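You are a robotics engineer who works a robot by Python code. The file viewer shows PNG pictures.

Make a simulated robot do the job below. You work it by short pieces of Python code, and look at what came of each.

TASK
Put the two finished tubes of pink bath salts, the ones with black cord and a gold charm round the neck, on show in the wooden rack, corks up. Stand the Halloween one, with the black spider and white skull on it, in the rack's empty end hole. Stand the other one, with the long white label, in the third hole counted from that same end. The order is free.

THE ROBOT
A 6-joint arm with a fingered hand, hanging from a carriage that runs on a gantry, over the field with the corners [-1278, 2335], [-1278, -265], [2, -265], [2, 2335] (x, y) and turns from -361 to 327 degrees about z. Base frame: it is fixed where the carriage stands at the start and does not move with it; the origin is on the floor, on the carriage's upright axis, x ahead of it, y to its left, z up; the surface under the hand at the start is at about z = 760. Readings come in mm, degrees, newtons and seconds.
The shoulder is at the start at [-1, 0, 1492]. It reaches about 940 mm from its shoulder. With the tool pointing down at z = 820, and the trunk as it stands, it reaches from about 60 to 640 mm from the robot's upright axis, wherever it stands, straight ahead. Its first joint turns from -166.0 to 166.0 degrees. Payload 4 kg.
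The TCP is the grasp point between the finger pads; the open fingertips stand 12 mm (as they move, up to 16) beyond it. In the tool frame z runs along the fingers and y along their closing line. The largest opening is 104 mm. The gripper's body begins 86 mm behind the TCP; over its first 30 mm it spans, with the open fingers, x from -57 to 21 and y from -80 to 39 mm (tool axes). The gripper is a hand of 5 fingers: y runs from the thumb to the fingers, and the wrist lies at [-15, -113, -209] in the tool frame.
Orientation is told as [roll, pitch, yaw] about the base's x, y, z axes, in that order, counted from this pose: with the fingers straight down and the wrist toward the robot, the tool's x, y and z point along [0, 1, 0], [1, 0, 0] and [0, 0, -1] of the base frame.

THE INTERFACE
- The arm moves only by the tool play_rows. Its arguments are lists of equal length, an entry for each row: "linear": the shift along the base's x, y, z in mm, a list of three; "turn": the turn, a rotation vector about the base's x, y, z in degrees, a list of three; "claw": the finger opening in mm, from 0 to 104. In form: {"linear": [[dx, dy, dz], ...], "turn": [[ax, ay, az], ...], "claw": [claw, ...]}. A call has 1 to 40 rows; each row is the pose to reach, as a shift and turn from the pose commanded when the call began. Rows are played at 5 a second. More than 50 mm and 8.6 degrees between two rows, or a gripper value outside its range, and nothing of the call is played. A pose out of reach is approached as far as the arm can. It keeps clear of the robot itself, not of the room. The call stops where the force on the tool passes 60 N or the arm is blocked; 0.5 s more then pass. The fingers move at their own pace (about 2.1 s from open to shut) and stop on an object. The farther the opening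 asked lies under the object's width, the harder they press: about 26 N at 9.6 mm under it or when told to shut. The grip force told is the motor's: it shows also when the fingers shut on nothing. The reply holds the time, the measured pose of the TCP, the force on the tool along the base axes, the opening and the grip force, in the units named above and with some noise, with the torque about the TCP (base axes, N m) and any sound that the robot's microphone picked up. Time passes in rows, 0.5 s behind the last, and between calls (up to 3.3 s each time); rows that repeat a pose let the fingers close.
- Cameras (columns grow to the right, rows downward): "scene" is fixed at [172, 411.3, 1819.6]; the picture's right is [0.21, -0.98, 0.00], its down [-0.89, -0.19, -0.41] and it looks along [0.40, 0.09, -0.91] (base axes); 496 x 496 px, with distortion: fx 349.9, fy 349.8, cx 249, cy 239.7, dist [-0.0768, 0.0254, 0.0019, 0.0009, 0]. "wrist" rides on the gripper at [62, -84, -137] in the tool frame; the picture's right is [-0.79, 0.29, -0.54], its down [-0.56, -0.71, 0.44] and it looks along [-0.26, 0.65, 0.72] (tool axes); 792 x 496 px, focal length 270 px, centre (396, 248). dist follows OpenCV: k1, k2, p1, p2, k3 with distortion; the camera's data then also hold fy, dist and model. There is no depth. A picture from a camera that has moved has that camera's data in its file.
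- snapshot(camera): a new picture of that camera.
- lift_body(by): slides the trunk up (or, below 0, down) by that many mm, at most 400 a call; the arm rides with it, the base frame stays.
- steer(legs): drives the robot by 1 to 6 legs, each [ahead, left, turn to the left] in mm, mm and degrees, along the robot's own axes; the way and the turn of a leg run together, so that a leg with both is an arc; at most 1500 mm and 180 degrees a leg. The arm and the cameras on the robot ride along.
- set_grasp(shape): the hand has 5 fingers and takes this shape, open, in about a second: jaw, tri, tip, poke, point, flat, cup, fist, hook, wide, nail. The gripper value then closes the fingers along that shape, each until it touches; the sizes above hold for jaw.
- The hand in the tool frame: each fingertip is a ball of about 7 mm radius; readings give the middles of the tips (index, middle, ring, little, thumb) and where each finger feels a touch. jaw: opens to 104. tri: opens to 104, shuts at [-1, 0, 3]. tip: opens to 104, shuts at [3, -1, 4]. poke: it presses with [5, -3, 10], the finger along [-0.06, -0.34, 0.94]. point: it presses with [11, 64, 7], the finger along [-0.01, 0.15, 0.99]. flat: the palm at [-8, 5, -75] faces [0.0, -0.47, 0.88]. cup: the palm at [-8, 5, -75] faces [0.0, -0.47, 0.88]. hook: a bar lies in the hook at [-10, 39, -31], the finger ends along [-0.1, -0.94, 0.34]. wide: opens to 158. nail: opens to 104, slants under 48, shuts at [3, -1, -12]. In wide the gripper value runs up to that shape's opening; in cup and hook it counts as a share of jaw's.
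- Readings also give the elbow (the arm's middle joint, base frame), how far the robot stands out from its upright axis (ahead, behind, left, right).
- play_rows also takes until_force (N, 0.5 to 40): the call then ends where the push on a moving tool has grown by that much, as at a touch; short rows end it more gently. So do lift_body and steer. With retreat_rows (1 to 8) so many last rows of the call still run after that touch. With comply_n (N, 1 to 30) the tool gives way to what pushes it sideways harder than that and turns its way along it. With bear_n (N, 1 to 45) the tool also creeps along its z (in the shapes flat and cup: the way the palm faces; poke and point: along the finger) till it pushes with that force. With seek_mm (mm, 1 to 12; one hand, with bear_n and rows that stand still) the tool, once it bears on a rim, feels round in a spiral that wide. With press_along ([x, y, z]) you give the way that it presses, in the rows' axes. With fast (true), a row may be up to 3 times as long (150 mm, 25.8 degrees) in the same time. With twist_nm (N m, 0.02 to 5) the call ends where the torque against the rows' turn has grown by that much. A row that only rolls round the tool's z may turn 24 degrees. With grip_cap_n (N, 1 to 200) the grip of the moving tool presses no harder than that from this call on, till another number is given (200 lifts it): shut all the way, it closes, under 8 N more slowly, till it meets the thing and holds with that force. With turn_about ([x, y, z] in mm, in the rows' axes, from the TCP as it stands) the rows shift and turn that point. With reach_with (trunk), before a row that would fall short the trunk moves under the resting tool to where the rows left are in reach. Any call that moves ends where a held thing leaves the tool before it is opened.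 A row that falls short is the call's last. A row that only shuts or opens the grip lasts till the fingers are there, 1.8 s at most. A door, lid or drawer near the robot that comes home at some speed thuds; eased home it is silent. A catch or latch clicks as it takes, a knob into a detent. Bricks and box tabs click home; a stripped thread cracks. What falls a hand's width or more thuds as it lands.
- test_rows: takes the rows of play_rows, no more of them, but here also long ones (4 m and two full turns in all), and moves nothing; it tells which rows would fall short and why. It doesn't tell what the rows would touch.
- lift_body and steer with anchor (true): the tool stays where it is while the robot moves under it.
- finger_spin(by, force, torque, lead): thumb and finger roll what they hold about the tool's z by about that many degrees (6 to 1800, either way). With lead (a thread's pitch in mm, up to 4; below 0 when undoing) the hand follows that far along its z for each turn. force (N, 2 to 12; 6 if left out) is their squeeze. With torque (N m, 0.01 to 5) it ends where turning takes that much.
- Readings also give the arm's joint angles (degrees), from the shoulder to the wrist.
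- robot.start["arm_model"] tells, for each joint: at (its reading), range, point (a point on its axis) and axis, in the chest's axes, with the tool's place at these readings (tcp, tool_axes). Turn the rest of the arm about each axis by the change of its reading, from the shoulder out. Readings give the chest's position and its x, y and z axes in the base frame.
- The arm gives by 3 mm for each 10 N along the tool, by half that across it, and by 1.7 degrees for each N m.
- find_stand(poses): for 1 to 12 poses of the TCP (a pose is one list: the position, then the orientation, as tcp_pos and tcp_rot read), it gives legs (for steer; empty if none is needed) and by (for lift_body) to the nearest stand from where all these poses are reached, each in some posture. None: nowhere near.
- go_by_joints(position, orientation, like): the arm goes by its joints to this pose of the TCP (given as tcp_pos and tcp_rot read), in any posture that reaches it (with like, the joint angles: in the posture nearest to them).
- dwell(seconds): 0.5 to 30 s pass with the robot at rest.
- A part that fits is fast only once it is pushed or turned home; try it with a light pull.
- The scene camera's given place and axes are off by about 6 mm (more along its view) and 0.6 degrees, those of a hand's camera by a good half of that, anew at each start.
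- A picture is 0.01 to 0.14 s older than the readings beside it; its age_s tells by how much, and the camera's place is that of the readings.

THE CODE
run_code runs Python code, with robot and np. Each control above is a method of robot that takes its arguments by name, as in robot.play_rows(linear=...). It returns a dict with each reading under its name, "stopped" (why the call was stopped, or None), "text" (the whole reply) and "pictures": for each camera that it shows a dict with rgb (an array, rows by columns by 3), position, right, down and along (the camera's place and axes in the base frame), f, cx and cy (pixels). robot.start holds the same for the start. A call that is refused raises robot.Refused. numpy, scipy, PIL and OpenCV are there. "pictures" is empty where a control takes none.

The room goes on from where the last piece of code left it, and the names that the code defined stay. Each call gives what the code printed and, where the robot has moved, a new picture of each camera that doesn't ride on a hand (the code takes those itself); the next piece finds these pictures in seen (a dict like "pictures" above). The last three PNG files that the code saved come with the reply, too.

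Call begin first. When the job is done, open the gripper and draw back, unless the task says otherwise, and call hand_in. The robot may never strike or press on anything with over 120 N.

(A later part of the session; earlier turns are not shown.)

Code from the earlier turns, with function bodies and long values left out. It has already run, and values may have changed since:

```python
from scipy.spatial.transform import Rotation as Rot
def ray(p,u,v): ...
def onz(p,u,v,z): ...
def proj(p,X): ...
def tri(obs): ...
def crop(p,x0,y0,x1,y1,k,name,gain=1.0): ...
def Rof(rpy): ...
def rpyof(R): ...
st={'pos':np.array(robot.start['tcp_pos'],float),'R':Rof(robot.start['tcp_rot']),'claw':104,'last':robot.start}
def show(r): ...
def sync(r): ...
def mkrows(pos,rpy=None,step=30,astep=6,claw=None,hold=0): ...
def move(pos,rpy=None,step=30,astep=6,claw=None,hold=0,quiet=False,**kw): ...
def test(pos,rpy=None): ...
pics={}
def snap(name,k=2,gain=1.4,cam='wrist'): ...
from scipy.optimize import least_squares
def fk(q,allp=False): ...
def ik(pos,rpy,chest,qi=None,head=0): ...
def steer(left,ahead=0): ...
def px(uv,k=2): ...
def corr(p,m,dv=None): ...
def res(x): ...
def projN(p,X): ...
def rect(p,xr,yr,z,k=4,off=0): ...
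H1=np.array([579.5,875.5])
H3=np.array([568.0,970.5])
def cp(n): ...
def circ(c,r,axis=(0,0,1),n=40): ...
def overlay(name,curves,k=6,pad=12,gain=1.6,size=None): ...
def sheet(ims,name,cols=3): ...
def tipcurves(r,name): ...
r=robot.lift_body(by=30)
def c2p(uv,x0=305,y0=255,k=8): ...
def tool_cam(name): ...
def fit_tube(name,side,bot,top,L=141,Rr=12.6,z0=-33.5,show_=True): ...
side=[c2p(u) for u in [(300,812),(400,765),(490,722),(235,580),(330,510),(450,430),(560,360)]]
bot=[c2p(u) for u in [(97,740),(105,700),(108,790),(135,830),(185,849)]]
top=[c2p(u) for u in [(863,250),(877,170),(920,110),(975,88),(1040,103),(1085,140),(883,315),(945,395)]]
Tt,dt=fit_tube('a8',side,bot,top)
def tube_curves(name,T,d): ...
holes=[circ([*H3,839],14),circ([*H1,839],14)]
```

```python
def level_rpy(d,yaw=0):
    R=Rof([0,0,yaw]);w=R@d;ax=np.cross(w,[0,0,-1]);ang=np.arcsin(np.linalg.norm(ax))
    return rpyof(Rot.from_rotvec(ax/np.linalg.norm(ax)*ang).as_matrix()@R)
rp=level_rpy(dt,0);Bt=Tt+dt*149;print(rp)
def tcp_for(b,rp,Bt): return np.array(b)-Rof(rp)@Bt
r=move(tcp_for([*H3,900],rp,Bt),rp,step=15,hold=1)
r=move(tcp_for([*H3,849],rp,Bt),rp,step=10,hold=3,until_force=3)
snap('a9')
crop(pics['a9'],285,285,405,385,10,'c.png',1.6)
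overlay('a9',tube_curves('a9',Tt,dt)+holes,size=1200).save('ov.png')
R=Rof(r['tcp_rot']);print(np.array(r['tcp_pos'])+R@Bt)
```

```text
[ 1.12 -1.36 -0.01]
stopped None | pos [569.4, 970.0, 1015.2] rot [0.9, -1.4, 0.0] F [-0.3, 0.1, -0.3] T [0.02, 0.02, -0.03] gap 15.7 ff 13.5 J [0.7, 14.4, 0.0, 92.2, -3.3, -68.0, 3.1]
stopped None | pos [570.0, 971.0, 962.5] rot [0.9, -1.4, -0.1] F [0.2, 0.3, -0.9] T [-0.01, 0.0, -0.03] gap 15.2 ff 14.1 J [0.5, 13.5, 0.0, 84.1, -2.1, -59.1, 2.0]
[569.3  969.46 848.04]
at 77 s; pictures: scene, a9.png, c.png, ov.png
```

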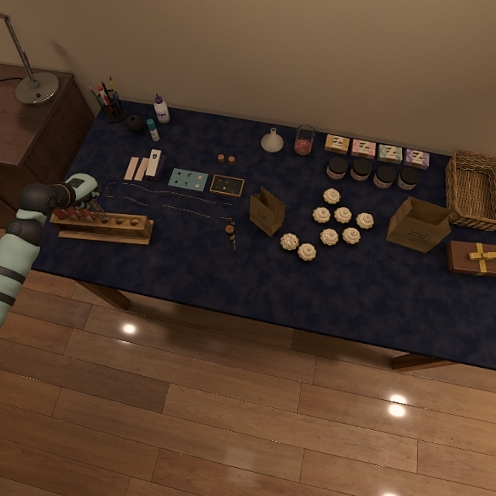

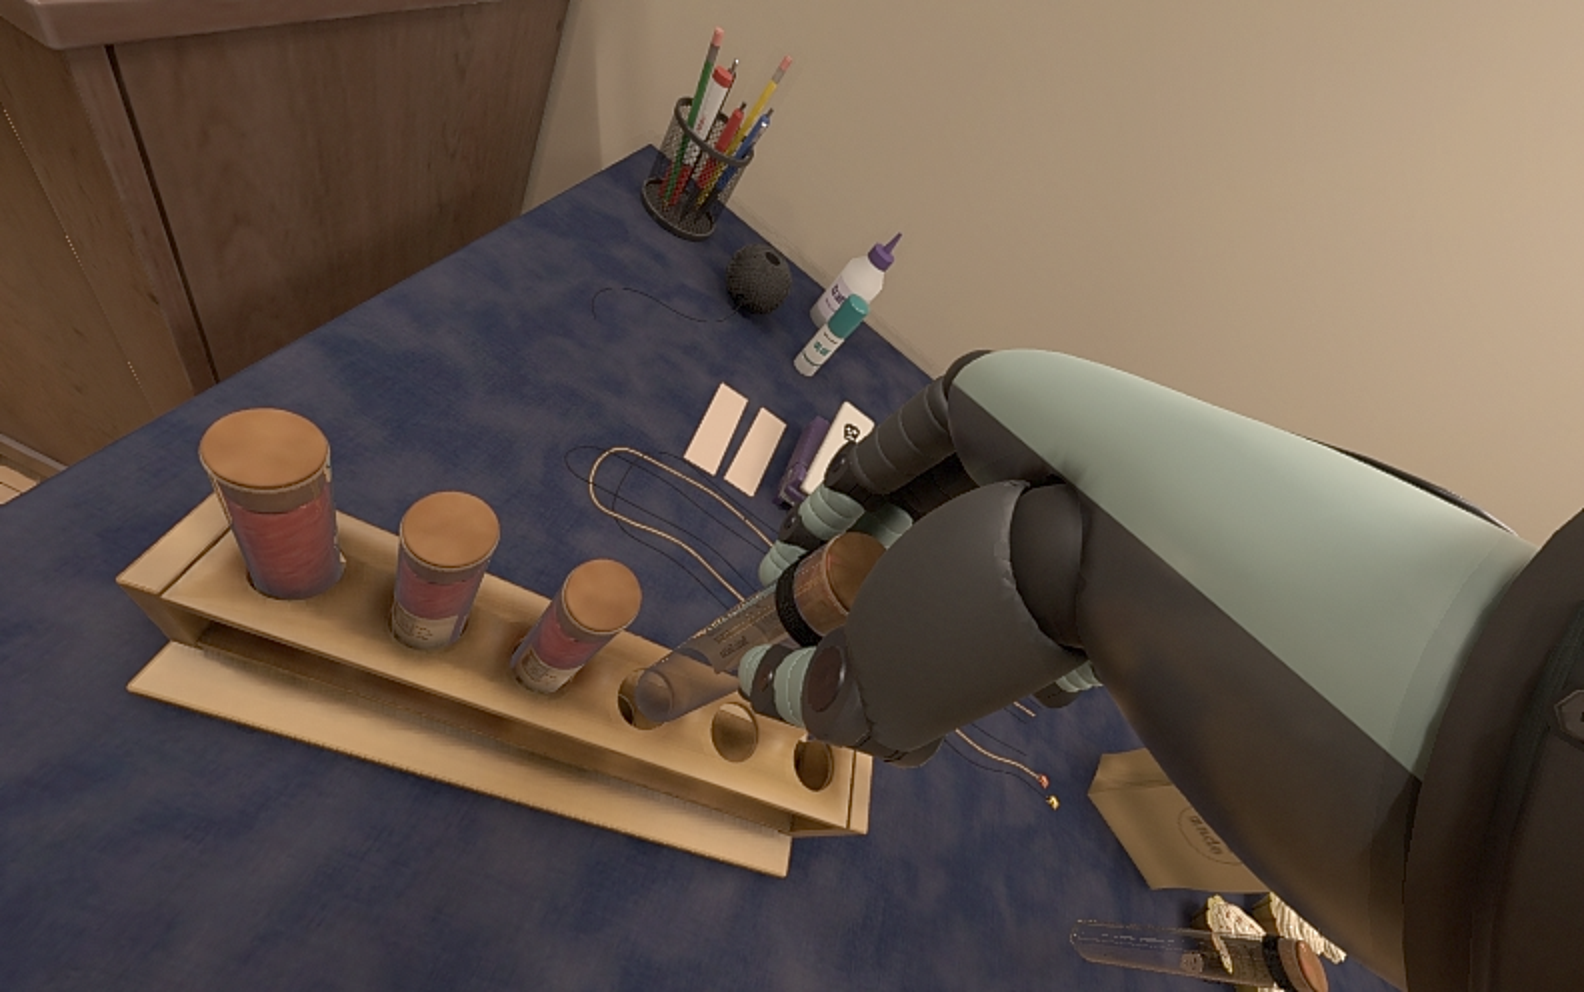

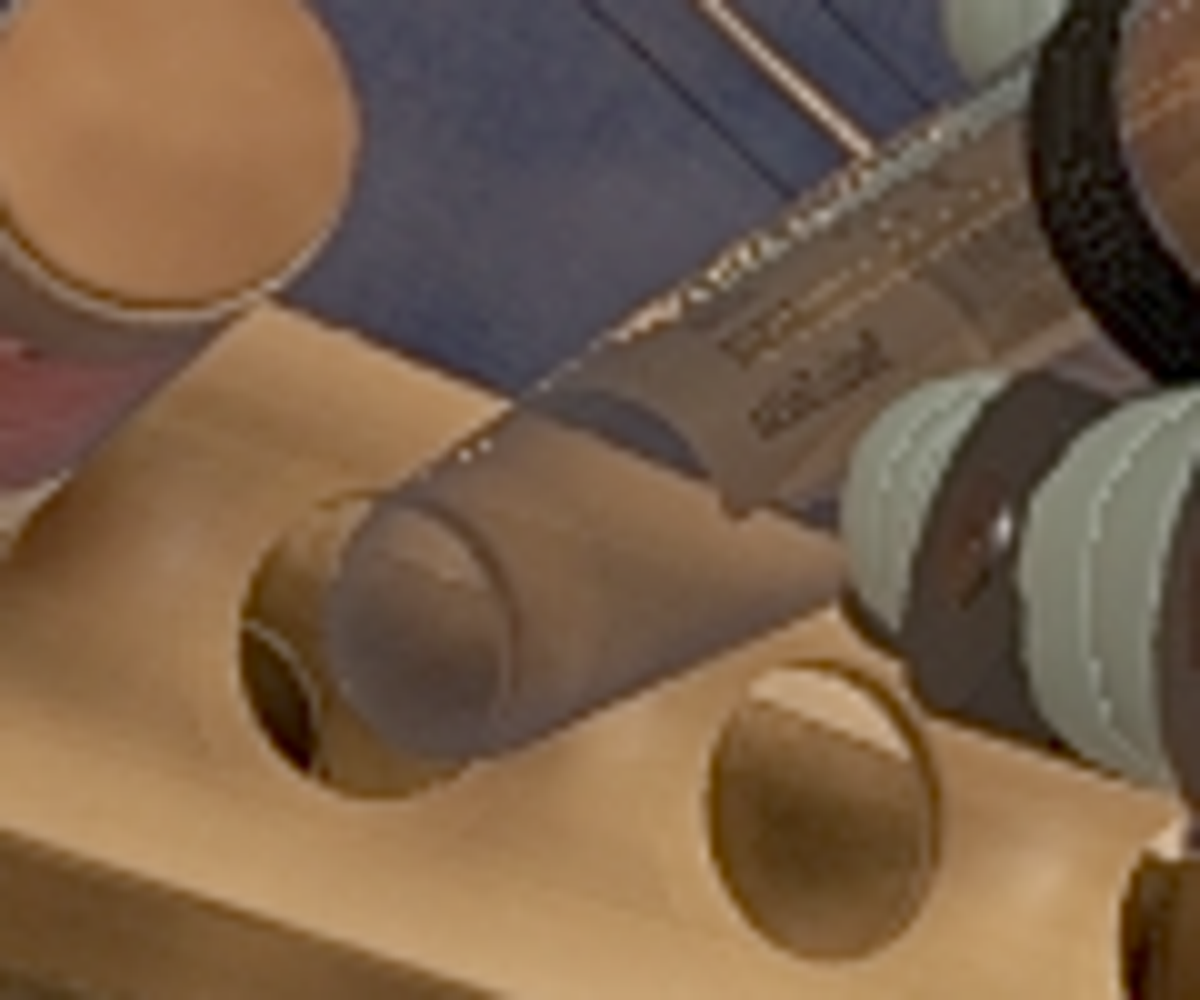

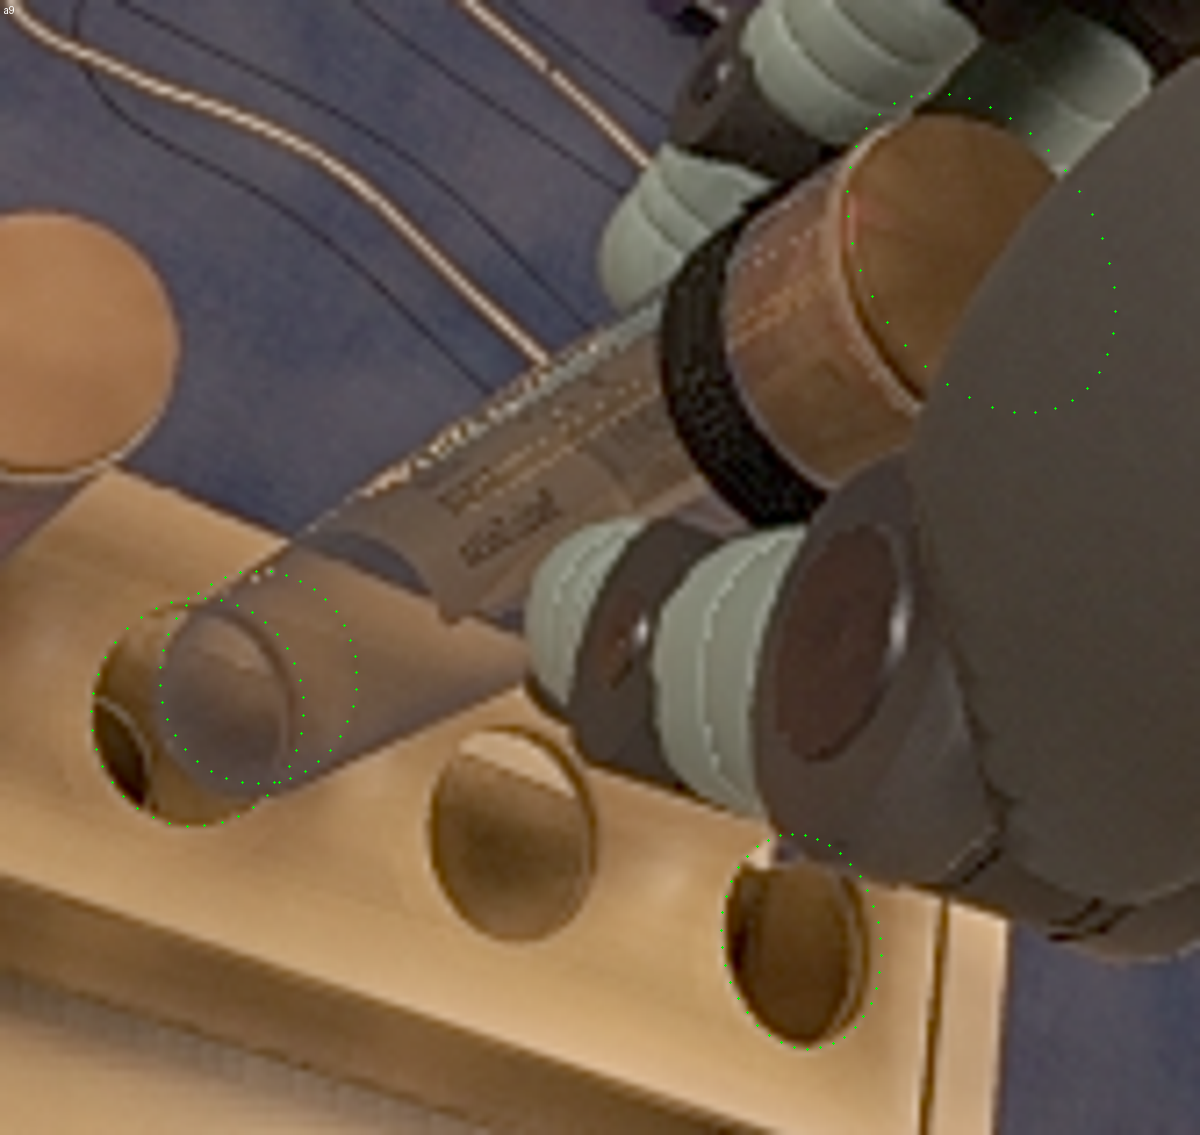

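```python
CT=np.array([tool_cam(n)['position'] for n in pics if 'tcp' in pics[n]])
print(CT.round(1).tolist(),CT.mean(0))
names_t=[n for n in pics if 'tcp' in pics[n]]
CTm=CT.mean(0);CR=Rot.from_matrix([np.array([tool_cam(n)[k] for k in('right','down','along')]).T for n in names_t]).mean().as_matrix()
def tool_cam(name):
    q=dict(pics[name]);q['position']=CTm;q['right'],q['down'],q['along']=CR.T;return q
def tool_pose(name):
    p=cp(name);C=np.array([p['right'],p['down'],p['along']]).T;R=C@CR.T;return p['position']-R@CTm,R
def tube_curves(name,T,d,Rr=12.2):
    P,R=tool_pose(name)
    return [circ(P+R@T,12.2,R@d),circ(P+R@(T+d*141),Rr,R@d)]
Tt,dt=fit_tube('a8',side,bot,top,Rr=12.1)
f9=lambda u:c2p(u,285,285,10)
side9=[f9(u) for u in [(400,485),(510,403),(620,330),(800,205),(520,745),(650,690),(800,620)]]
bot9=[f9(u) for u in [(326,620),(338,560),(338,685),(375,735),(435,762)]]
Tt,dt=fit_tube('a9',side9,bot9,top,Rr=12.1)
Bt=Tt+dt*149
P,R=tool_pose('a9');print('tcp',P,'bottom',P+R@Bt,'dir',R@dt*100)
pts=np.array([onz(cp('a9'),*f9(u),839) for u in [(238,650),(255,570),(300,512),(360,492),(440,510),(495,565),(517,640),(470,765),(385,800),(310,778),(260,725)]])
def fitc(pts):
    s=least_squares(lambda x:np.linalg.norm(pts[:,:2]-x[:2],axis=1)-x[2],[*pts[:,:2].mean(0),14]);return s.x
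print('hole',fitc(pts))
```

```text
[[61.7, -80.8, -132.6], [59.4, -80.1, -132.8], [62.0, -80.2, -133.3], [62.0, -80.6, -132.1], [61.2, -79.4, -133.1], [59.8, -79.9, -132.3], [61.3, -82.4, -133.2], [62.1, -81.2, -132.9], [60.2, -80.4, -132.0], [62.0, -80.0, -132.7], [61.2, -79.6, -131.2], [61.5, -80.4, -132.7], [59.7, -79.4, -132.8], [62.3, -81.4, -133.1], [61.4, -81.6, -132.1], [61.1, -80.1, -132.1], [61.1, -80.1, -132.0], [61.8, -79.4, -131.3], [61.2, -81.1, -131.8], [60.3, -83.1, -131.7]] [  61.16  -80.54 -132.39]
top [ -0.12  -0.   -35.42] dir [-2.05 -2.95 99.94] bottom [ -3.17  -4.4  113.49] res [-0.7 -0.8 -1.  -0.7  0.2 -0.4 -1.4  0.  -0.7  0.3  1.1  0.1  1.3 -1.1 -1.3  0.4  1.7  1.2  1.6  0.4 -0.1 -0.9 -1.3]
top [  0.25  -0.53 -36.07] dir [-2.34 -2.57 99.94] bottom [ -3.24  -4.36 112.84] res [ 0.3  1.2  0.6  0.5  0.   0.9  0.6 -0.4 -0.4  0.1  0.4  0.3  1.1 -1.2 -1.4  0.2  1.4  0.7  1.3  0.2  0.1 -1.2 -1.7]
tcp [567.86 970.72 961.81] bottom [566.62 969.72 848.85] dir [  0.2   -0.36 -99.99]
hole [567.32 971.01  13.37]
at 77 s; pictures: none, as the robot has not moved
```

```python
def rel(d,step=4,hold=2,**kw):
    return move(st['pos']+np.array(d,float),None,step=step,hold=hold,**kw)
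rel([.8,1.1,-3],hold=2)
r=rel([0,0,-24],step=3,until_force=2.5)
print(r['text'].split('\n')[0:7])
snap('a10')
crop(pics['a10'],285,265,425,385,9,'c.png',1.6)
P,R=tool_pose('a10');print('tcp',P,'bottom',P+R@Bt,'dir',R@dt*100)
```

```text
stopped None | pos [568.7, 971.7, 959.6] rot [0.9, -1.4, -0.1] F [0.4, -1.1, -0.2] T [-0.01, 0.01, 0.0] gap 15.2 ff 14.3 J [0.3, 13.7, 0.0, 83.4, -1.8, -58.5, 1.9]
stopped None | pos [569.4, 972.1, 934.5] rot [0.9, -1.4, -0.1] F [0.5, -0.4, 0.2] T [-0.03, 0.02, -0.02] gap 16.0 ff 14.2 J [0.2, 13.7, 0.0, 79.2, -1.5, -54.4, 1.7]
['time_s: 79.5', 'tcp_pos: [569.4, 972.1, 934.5]', 'tcp_rot: [0.9, -1.4, -0.1]', 'contact_force: [0.5, -0.4, 0.2]', 'mean force: [-0.17, -0.01, -0.49]', 'torque: [-0.03, 0.02, -0.02]', 'finger_gap: 16.0']
tcp [569.78 971.94 935.8 ] bottom [568.25 970.71 822.85] dir [ -0.06  -0.56 -99.99]
at 80 s; pictures: scene, a10.png, c.png
```

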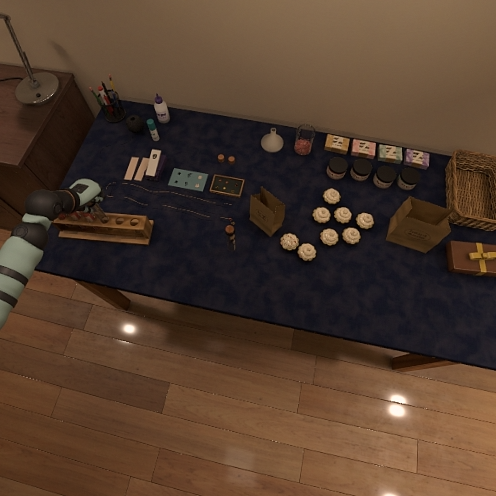

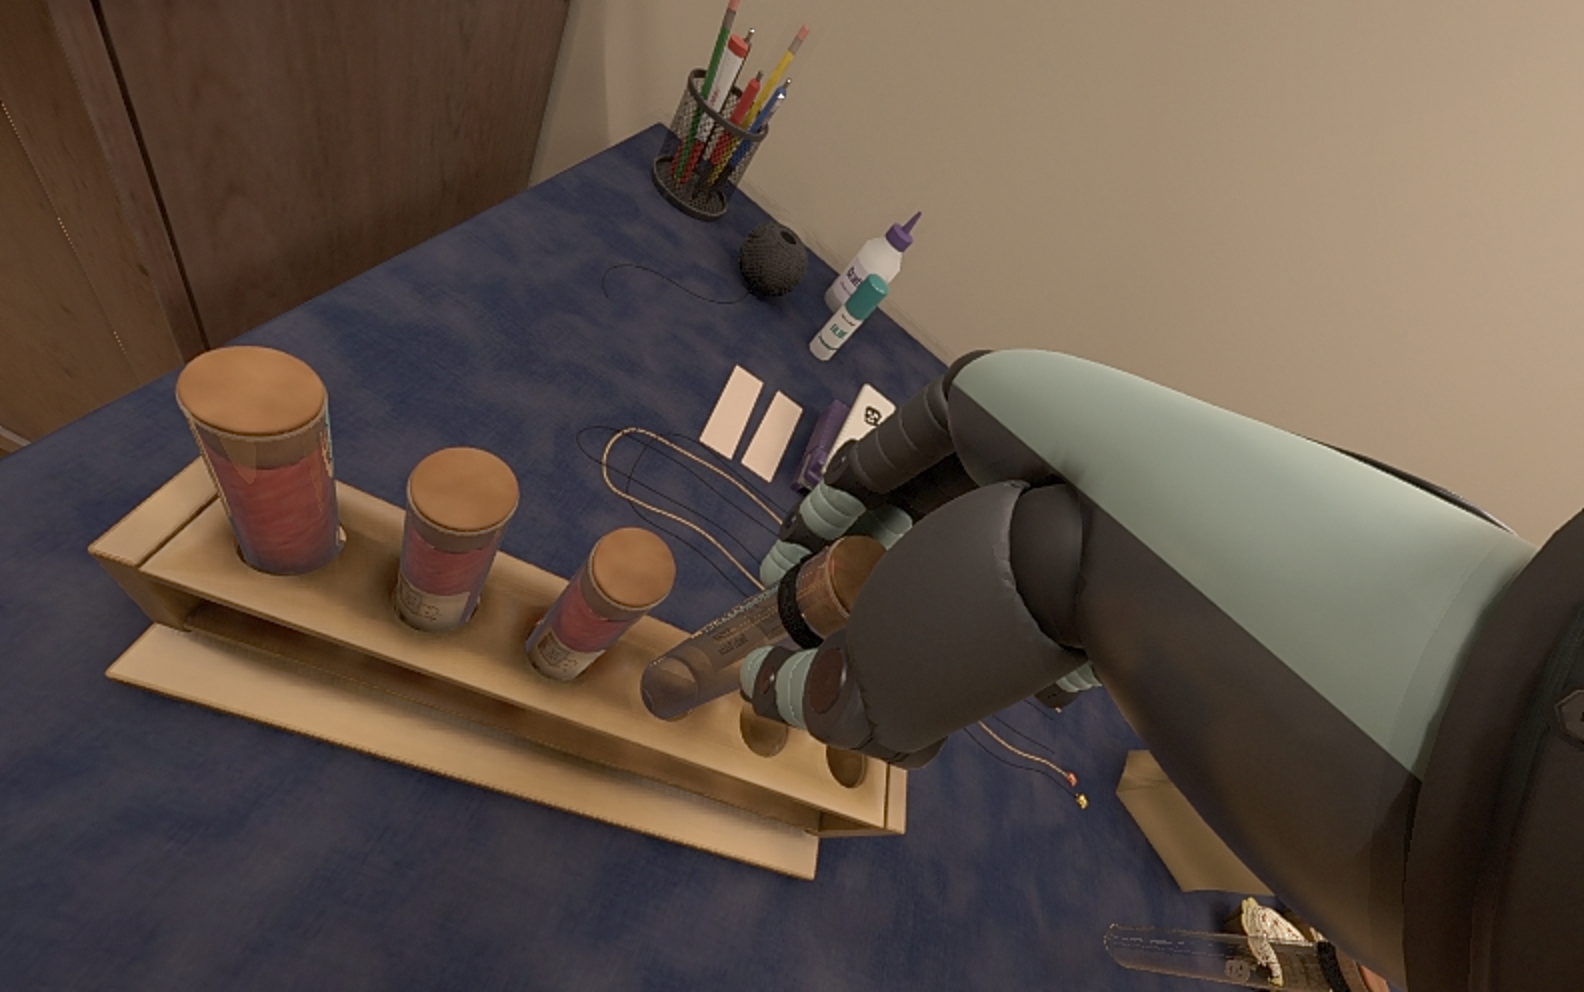

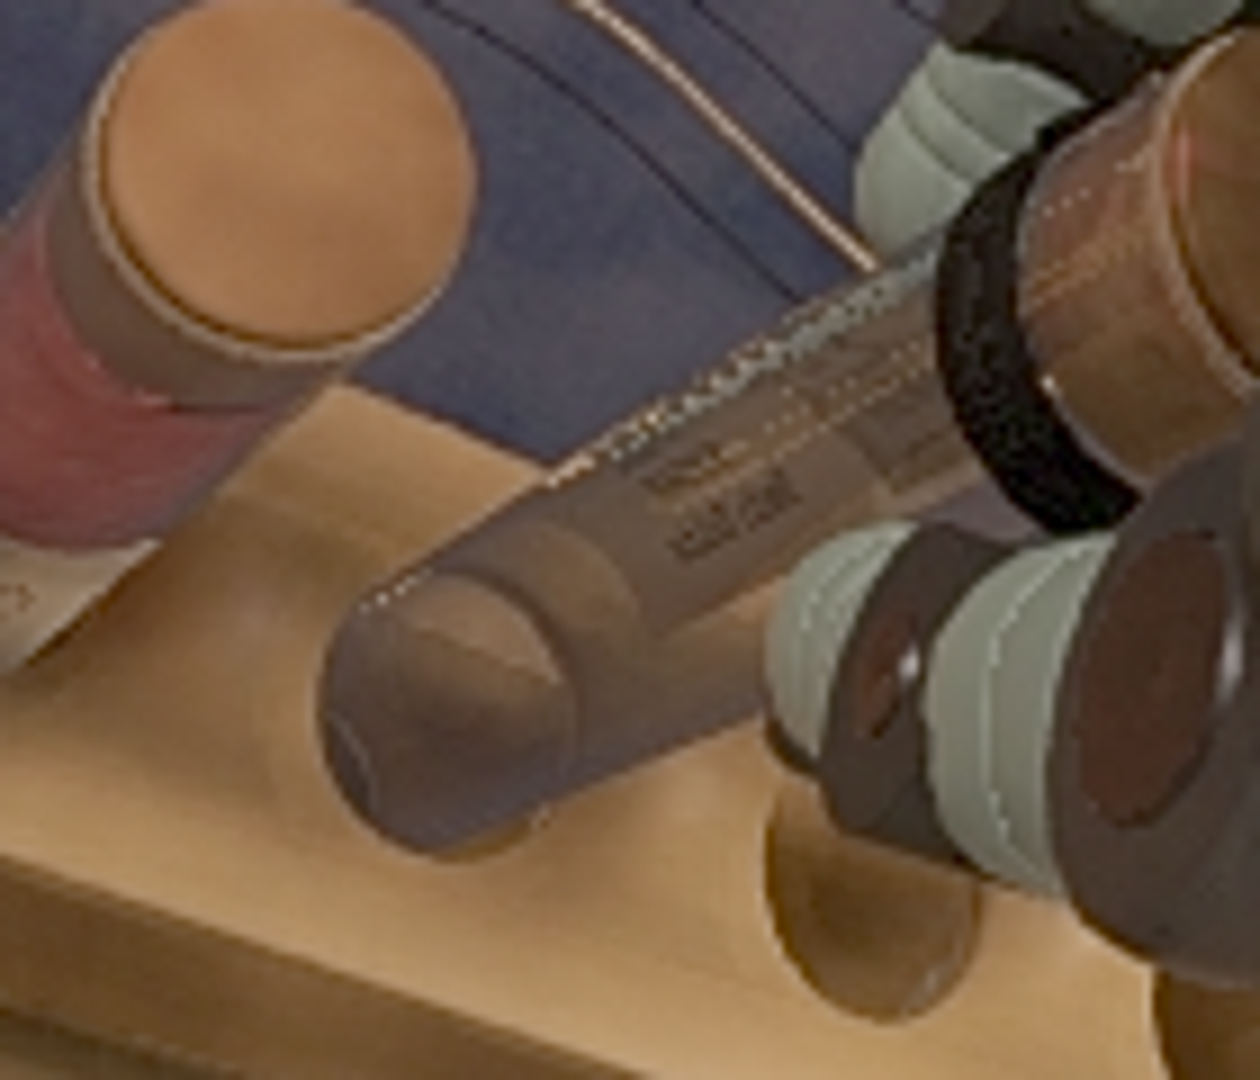

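```python
N4,e=tri([(cp('a10'),*px((633,567))),(cp('a9'),*px((603,595))),(cp('a8'),*px((542,563))),(cp('r3'),*px((309,357))),(cp('r4'),*px((483,377))),(cp('w4'),*px((287,431)))]);print('neighbour top',N4,e)
rel([-.8,-.5,-2],hold=1)
r=rel([0,0,-30],step=3,until_force=2.5)
print(r['text'].split('\n')[0:7])
snap('a11')
P,R=tool_pose('a11');print('tcp',P,'bottom',P+R@Bt,'dir',R@dt*100)
```

```text
neighbour top [ 562.05 1018.18  924.05] [0.6, 1.0, 0.3, 0.2, 0.4, 0.7]
stopped None | pos [567.9, 972.2, 933.6] rot [0.9, -1.4, -0.1] F [0.6, 0.2, -0.6] T [-0.02, 0.01, 0.02] gap 16.0 ff 13.4 J [0.3, 13.6, 0.0, 79.1, -1.6, -54.1, 1.7]
stopped None | pos [568.1, 970.5, 903.6] rot [0.9, -1.4, -0.1] F [-0.1, -0.2, -0.1] T [0.01, 0.0, 0.01] gap 16.3 ff 14.1 J [0.3, 14.2, 0.0, 72.9, -1.4, -48.5, 1.4]
['time_s: 82.8', 'tcp_pos: [568.1, 970.5, 903.6]', 'tcp_rot: [0.9, -1.4, -0.1]', 'contact_force: [-0.1, -0.2, -0.1]', 'mean force: [0.53, 0.05, 0.22]', 'torque: [0.01, 0.0, 0.01]', 'finger_gap: 16.3']
tcp [567.83 971.82 904.65] bottom [566.5  970.57 791.7 ] dir [   0.11   -0.58 -100.  ]
at 83 s; pictures: scene, a11.png
```

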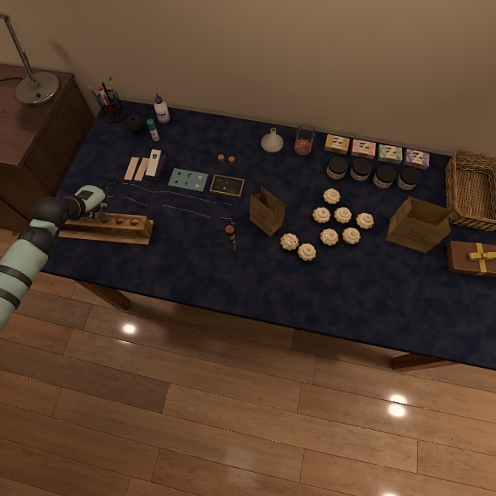

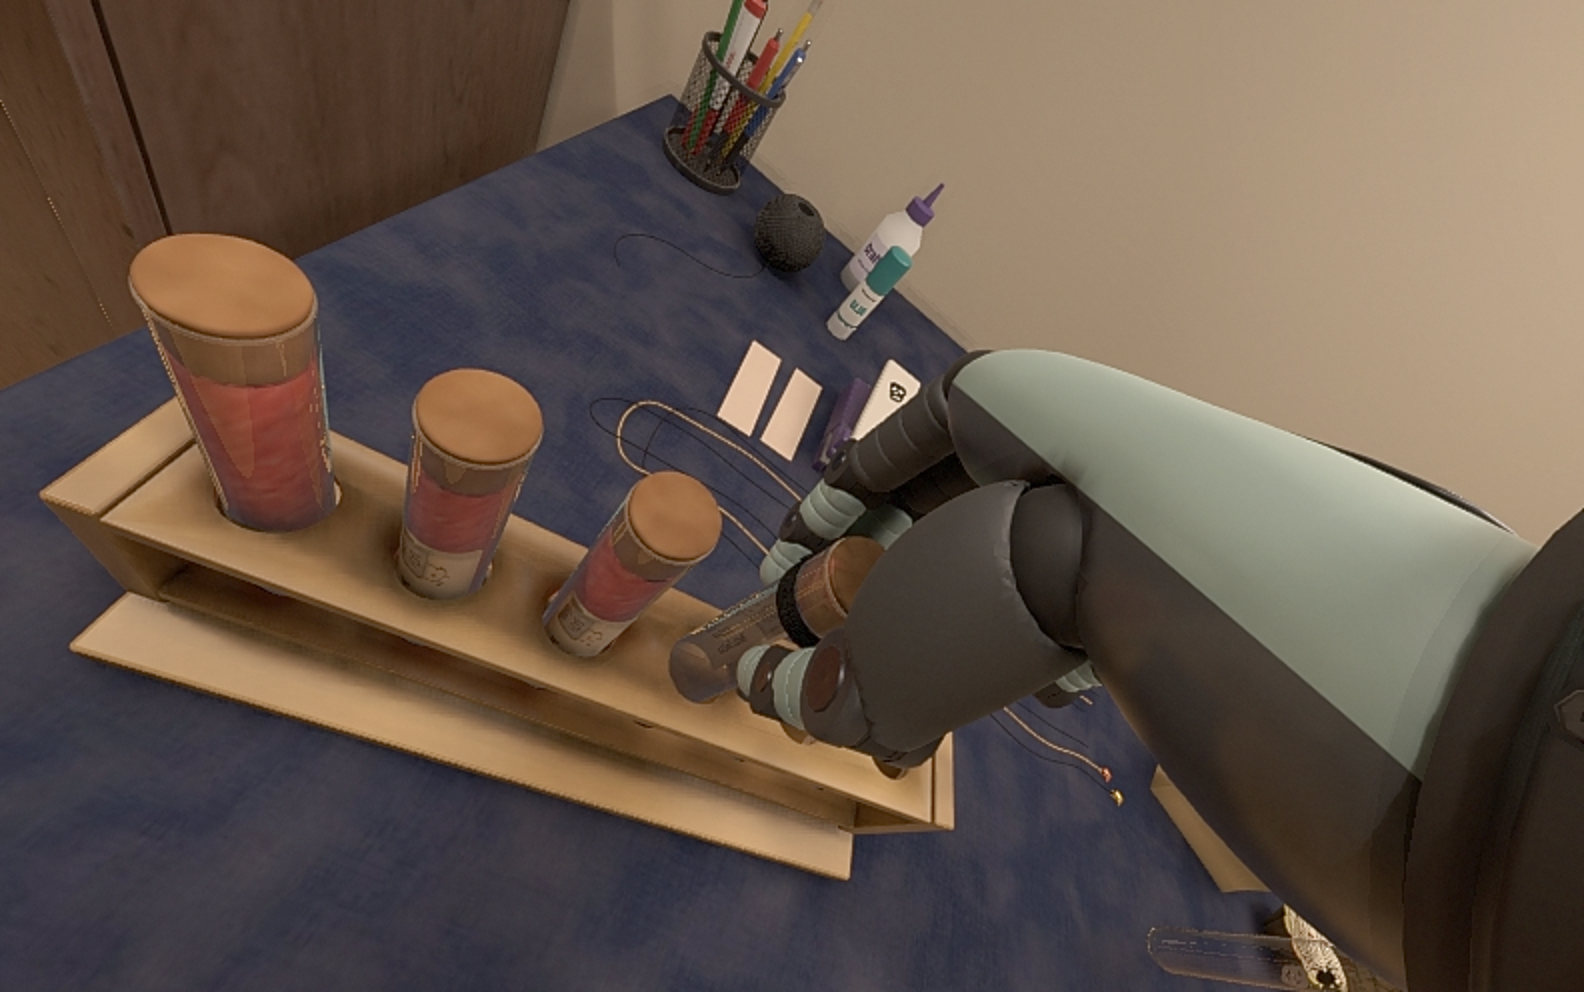

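```python
r=rel([0.5,0,-26],step=2,until_force=2.5)
print(r['text'])
snap('a12')
P,R=tool_pose('a12');print('tcp',P,'bottom',P+R@Bt,'top',P+R@Tt)
```

```text
!! time_s: 85.6
tcp_pos: [570.2, 971.6, 885.7]
tcp_rot: [0.9, -1.4, -0.1]
contact_force: [-0.4, -1.1, 1.0]
torque: [-0.02, -0.01, 0.02]
finger_gap: 15.9
finger_force: 14.2
shape: tri
fingertips: [[7.4, 13.7, 4.5], [-9.5, 14.1, 3.4], [-27.6, -4.1, -66.0], [-42.5, -7.4, -70.5], [-0.1, -18.8, 2.9]]
touch: [[5.4, 9.9, 3.4], [-7.9, 9.8, 4.1], -, -, [0.7, -14.0, 2.4]]
joint angles: [0.3, 14.9, 0.0, 68.9, -1.4, -45.3, 1.3]
elbow: [132.4, 953.8, 1166.3]
joints allow a turn about the tool's z of: [70.0, -60.0]
trunk travel left (down, up): [-549.0, 49.0]
robot x, y, heading: [-2.3, 951.6, -0.2]
stands out: [623.0, 94.0, 118.0, 94.0]
chest position: [-1.5, 953.7, 1518.6]
chest axes: [[1.0, -0.0002, 0.0001], [0.0002, 1.0, 0.0], [-0.0001, 0.0, 1.0]]
stopped in row 11: the force on the tool changed by as much as was asked; the commanded pose now lies on the row's line, as far along as the tool got
stopped stopped in row 11: the force on the tool changed by as much as was asked; the commanded pose now lies on the row's line, as far along as the tool got | pos [570.2, 971.6, 885.7] rot [0.9, -1.4, -0.1] F [-0.4, -1.1, 1.0] T [-0.02, -0.01, 0.02] gap 15.9 ff 14.2 J [0.3, 14.9, 0.0, 68.9, -1.4, -45.3, 1.3]
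time_s: 85.6
tcp_pos: [570.2, 971.6, 885.7]
tcp_rot: [0.9, -1.4, -0.1]
contact_force: [-0.4, -1.1, 1.0]
torque: [-0.02, -0.01, 0.02]
finger_gap: 15.9
finger_force: 14.2
shape: tri
fingertips: [[7.4, 13.7, 4.5], [-9.5, 14.1, 3.4], [-27.6, -4.1, -66.0], [-42.5, -7.4, -70.5], [-0.1, -18.8, 2.9]]
touch: [[5.4, 9.9, 3.4], [-7.9, 9.8, 4.1], -, -, [0.7, -14.0, 2.4]]
joint angles: [0.3, 14.9, 0.0, 68.9, -1.4, -45.3, 1.3]
elbow: [132.4, 953.8, 1166.3]
joints allow a turn about the tool's z of: [70.0, -60.0]
trunk travel left (down, up): [-549.0, 49.0]
robot x, y, heading: [-2.3, 951.6, -0.2]
stands out: [623.0, 94.0, 118.0, 94.0]
chest position: [-1.5, 953.7, 1518.6]
chest axes: [[1.0, -0.0002, 0.0001], [0.0002, 1.0, 0.0], [-0.0001, 0.0, 1.0]]
stopped in row 11: the force on the tool changed by as much as was asked; the commanded pose now lies on the row's line, as far along as the tool got
tcp [569.56 971.22 887.57] bottom [568.17 970.25 774.61] top [568.08 970.74 923.61]
at 86 s; pictures: scene, a12.png
```

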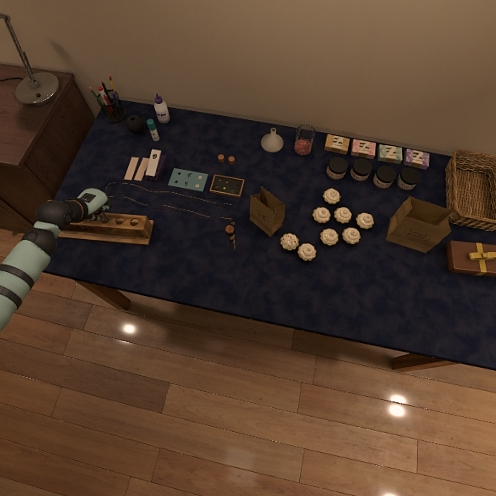

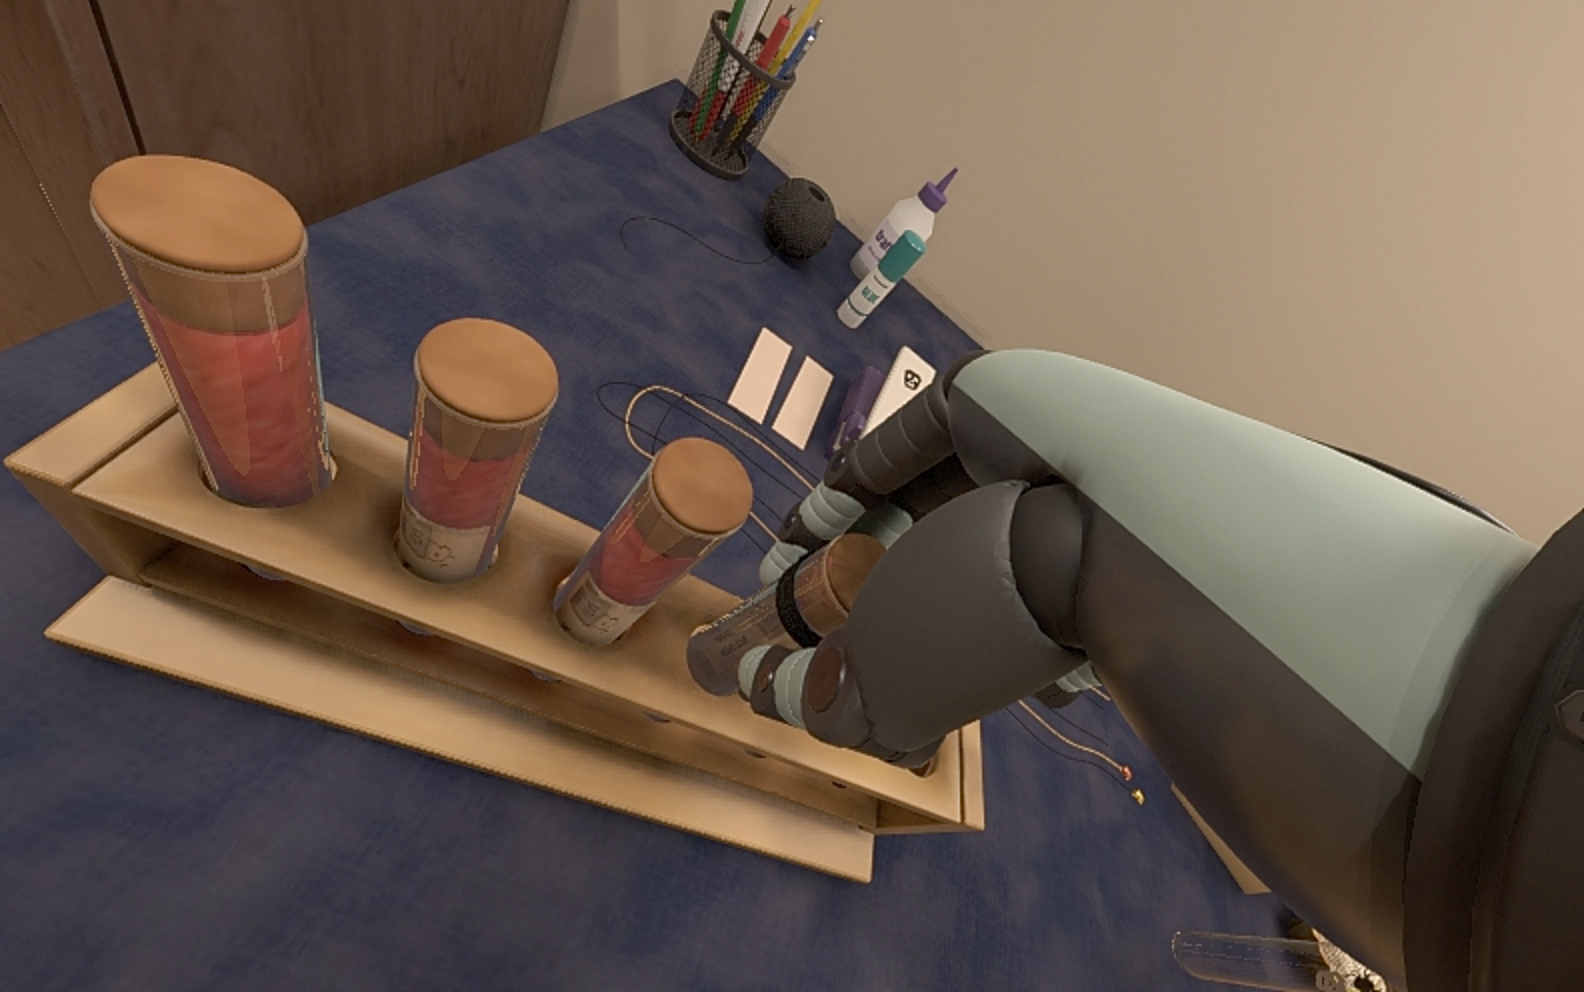

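```python
r=move(st['pos'],claw=30,hold=3)
r=move(st['pos'],claw=46,hold=3)
print(r['fingertips'],r.get('touch'))
r=rel([0,0,75],step=8,until_force=4)
snap('a13')
```

```text
stopped None | pos [570.1, 971.6, 885.5] rot [0.9, -1.4, -0.1] F [-0.4, 0.5, 0.7] T [0.01, 0.0, -0.01] gap 28.9 ff 0.0 J [0.3, 14.9, 0.0, 68.8, -1.4, -45.2, 1.3]
stopped None | pos [570.1, 971.6, 885.5] rot [0.9, -1.4, -0.1] F [0.0, 0.7, -0.7] T [0.0, -0.02, -0.03] gap 43.3 ff 0.0 J [0.3, 14.9, 0.0, 68.8, -1.4, -45.2, 1.3]
[[7.8, 30.2, 3.9], [-10.4, 29.6, 3.5], [-25.9, -6.8, -54.6], [-41.0, -9.6, -62.8], [-0.7, -31.1, 2.8]] None
stopped None | pos [569.9, 971.3, 963.7] rot [0.9, -1.4, -0.1] F [0.2, -0.4, 0.1] T [0.01, -0.02, -0.01] gap 43.3 ff 0.1 J [0.5, 13.7, 0.0, 84.0, -2.0, -59.2, 2.0]
at 93 s; pictures: scene, a13.png
```

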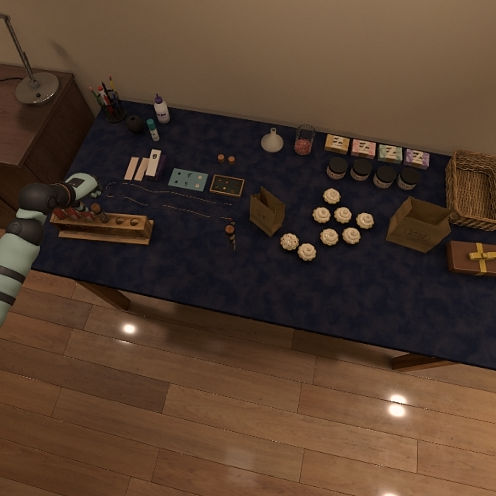

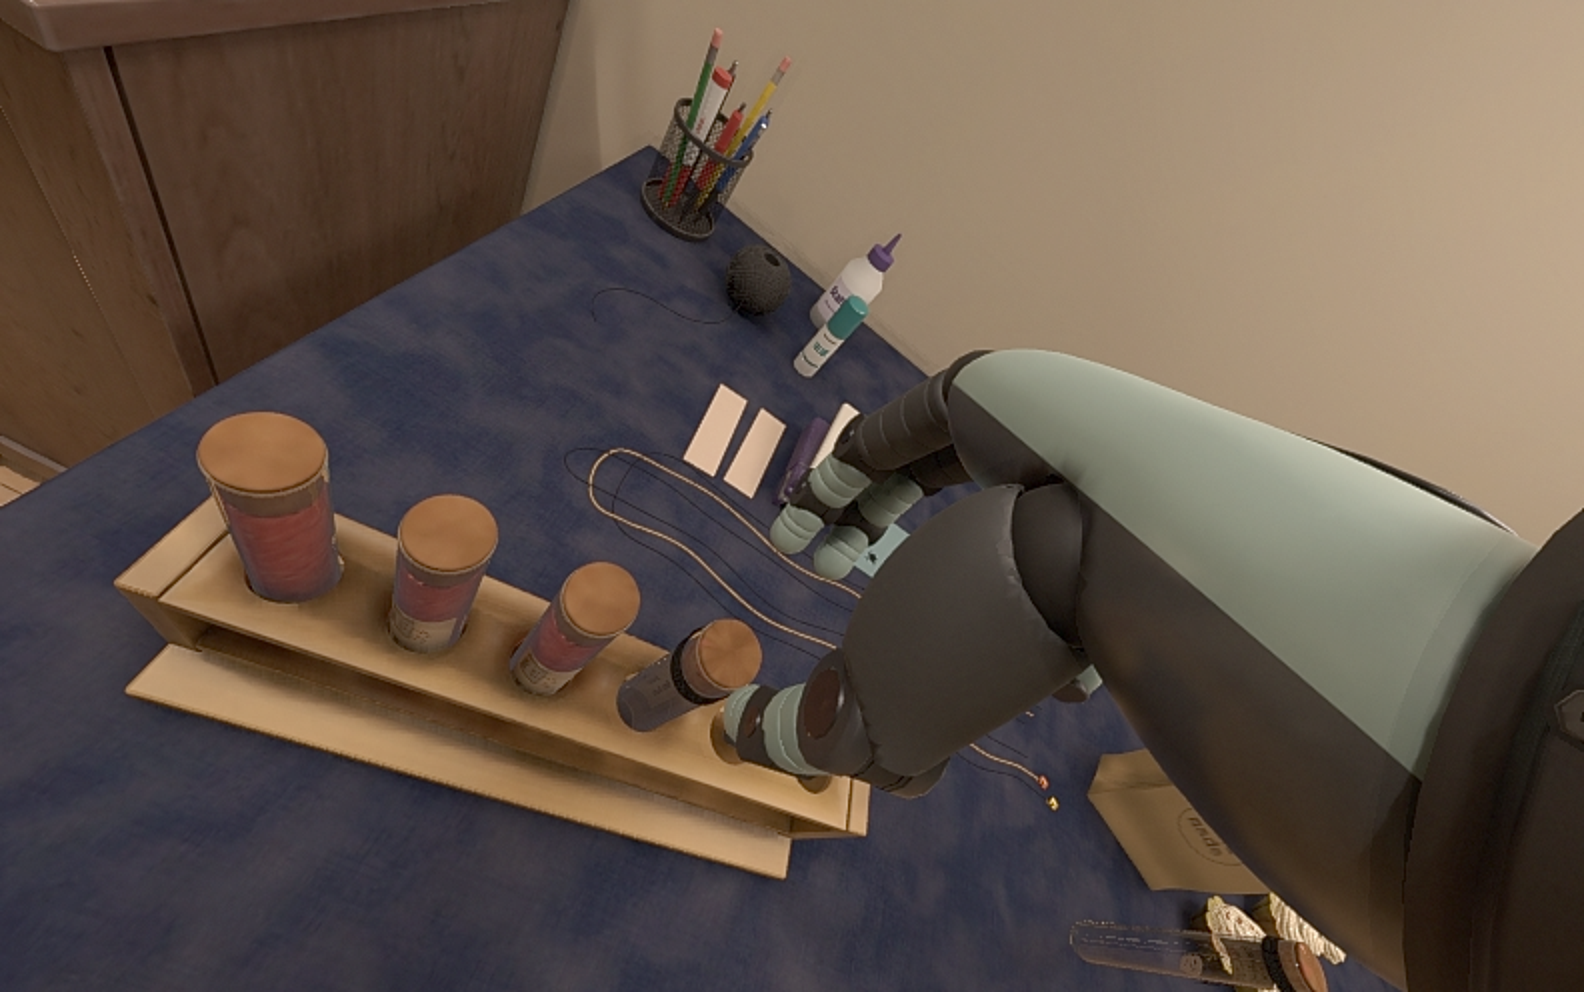

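```python
r=move([560,950,1020],[0,0,0],step=20,claw=60)
steer(-380)
r=move([540,540,955],[0,0,0],hold=3);snap('h1')
r=move([595,485,965],[0,0,0],hold=3);snap('h2')
r=move([630,545,960],[0,0,0],hold=3);snap('h3')
```

```text
stopped None | pos [558.3, 949.5, 1022.0] rot [0.2, -0.2, 0.0] F [-0.3, -0.6, 0.3] T [-0.02, 0.0, -0.01] gap 61.1 ff 0.1 J [3.9, 13.9, 0.0, 94.5, -7.8, -71.1, 4.4]
stopped None | pos [558.1, 581.4, 1020.0] rot [0.3, -0.2, 0.1] F [0.0, 0.8, 0.9] T [-0.05, 0.0, -0.03] gap 61.1 ff 0.1 J [3.9, 13.9, 0.0, 94.4, -7.9, -71.1, 4.5]
[-0.4, 586.5, 0.0] [-0.3, 585.8, 1518.7]
stopped None | pos [541.6, 540.1, 956.6] rot [0.3, -0.2, 0.1] F [-0.3, 0.7, 0.5] T [0.04, 0.0, 0.02] gap 61.1 ff 0.1 J [10.5, 10.9, 0.0, 87.2, -13.4, -60.8, 3.5]
stopped None | pos [597.4, 487.2, 965.6] rot [0.2, -0.2, 0.1] F [-0.2, -0.5, 0.7] T [0.05, 0.01, -0.04] gap 61.1 ff 0.1 J [16.3, 21.7, 0.0, 73.3, -18.7, -57.6, 3.1]
stopped None | pos [630.9, 545.9, 962.1] rot [0.2, -0.1, 0.1] F [-0.2, -0.2, 0.6] T [0.0, 0.0, -0.01] gap 61.1 ff 0.0 J [7.2, 25.6, 0.0, 66.6, -7.9, -55.0, 0.9]
at 101 s; pictures: scene, h1.png, h2.png, h3.png
```

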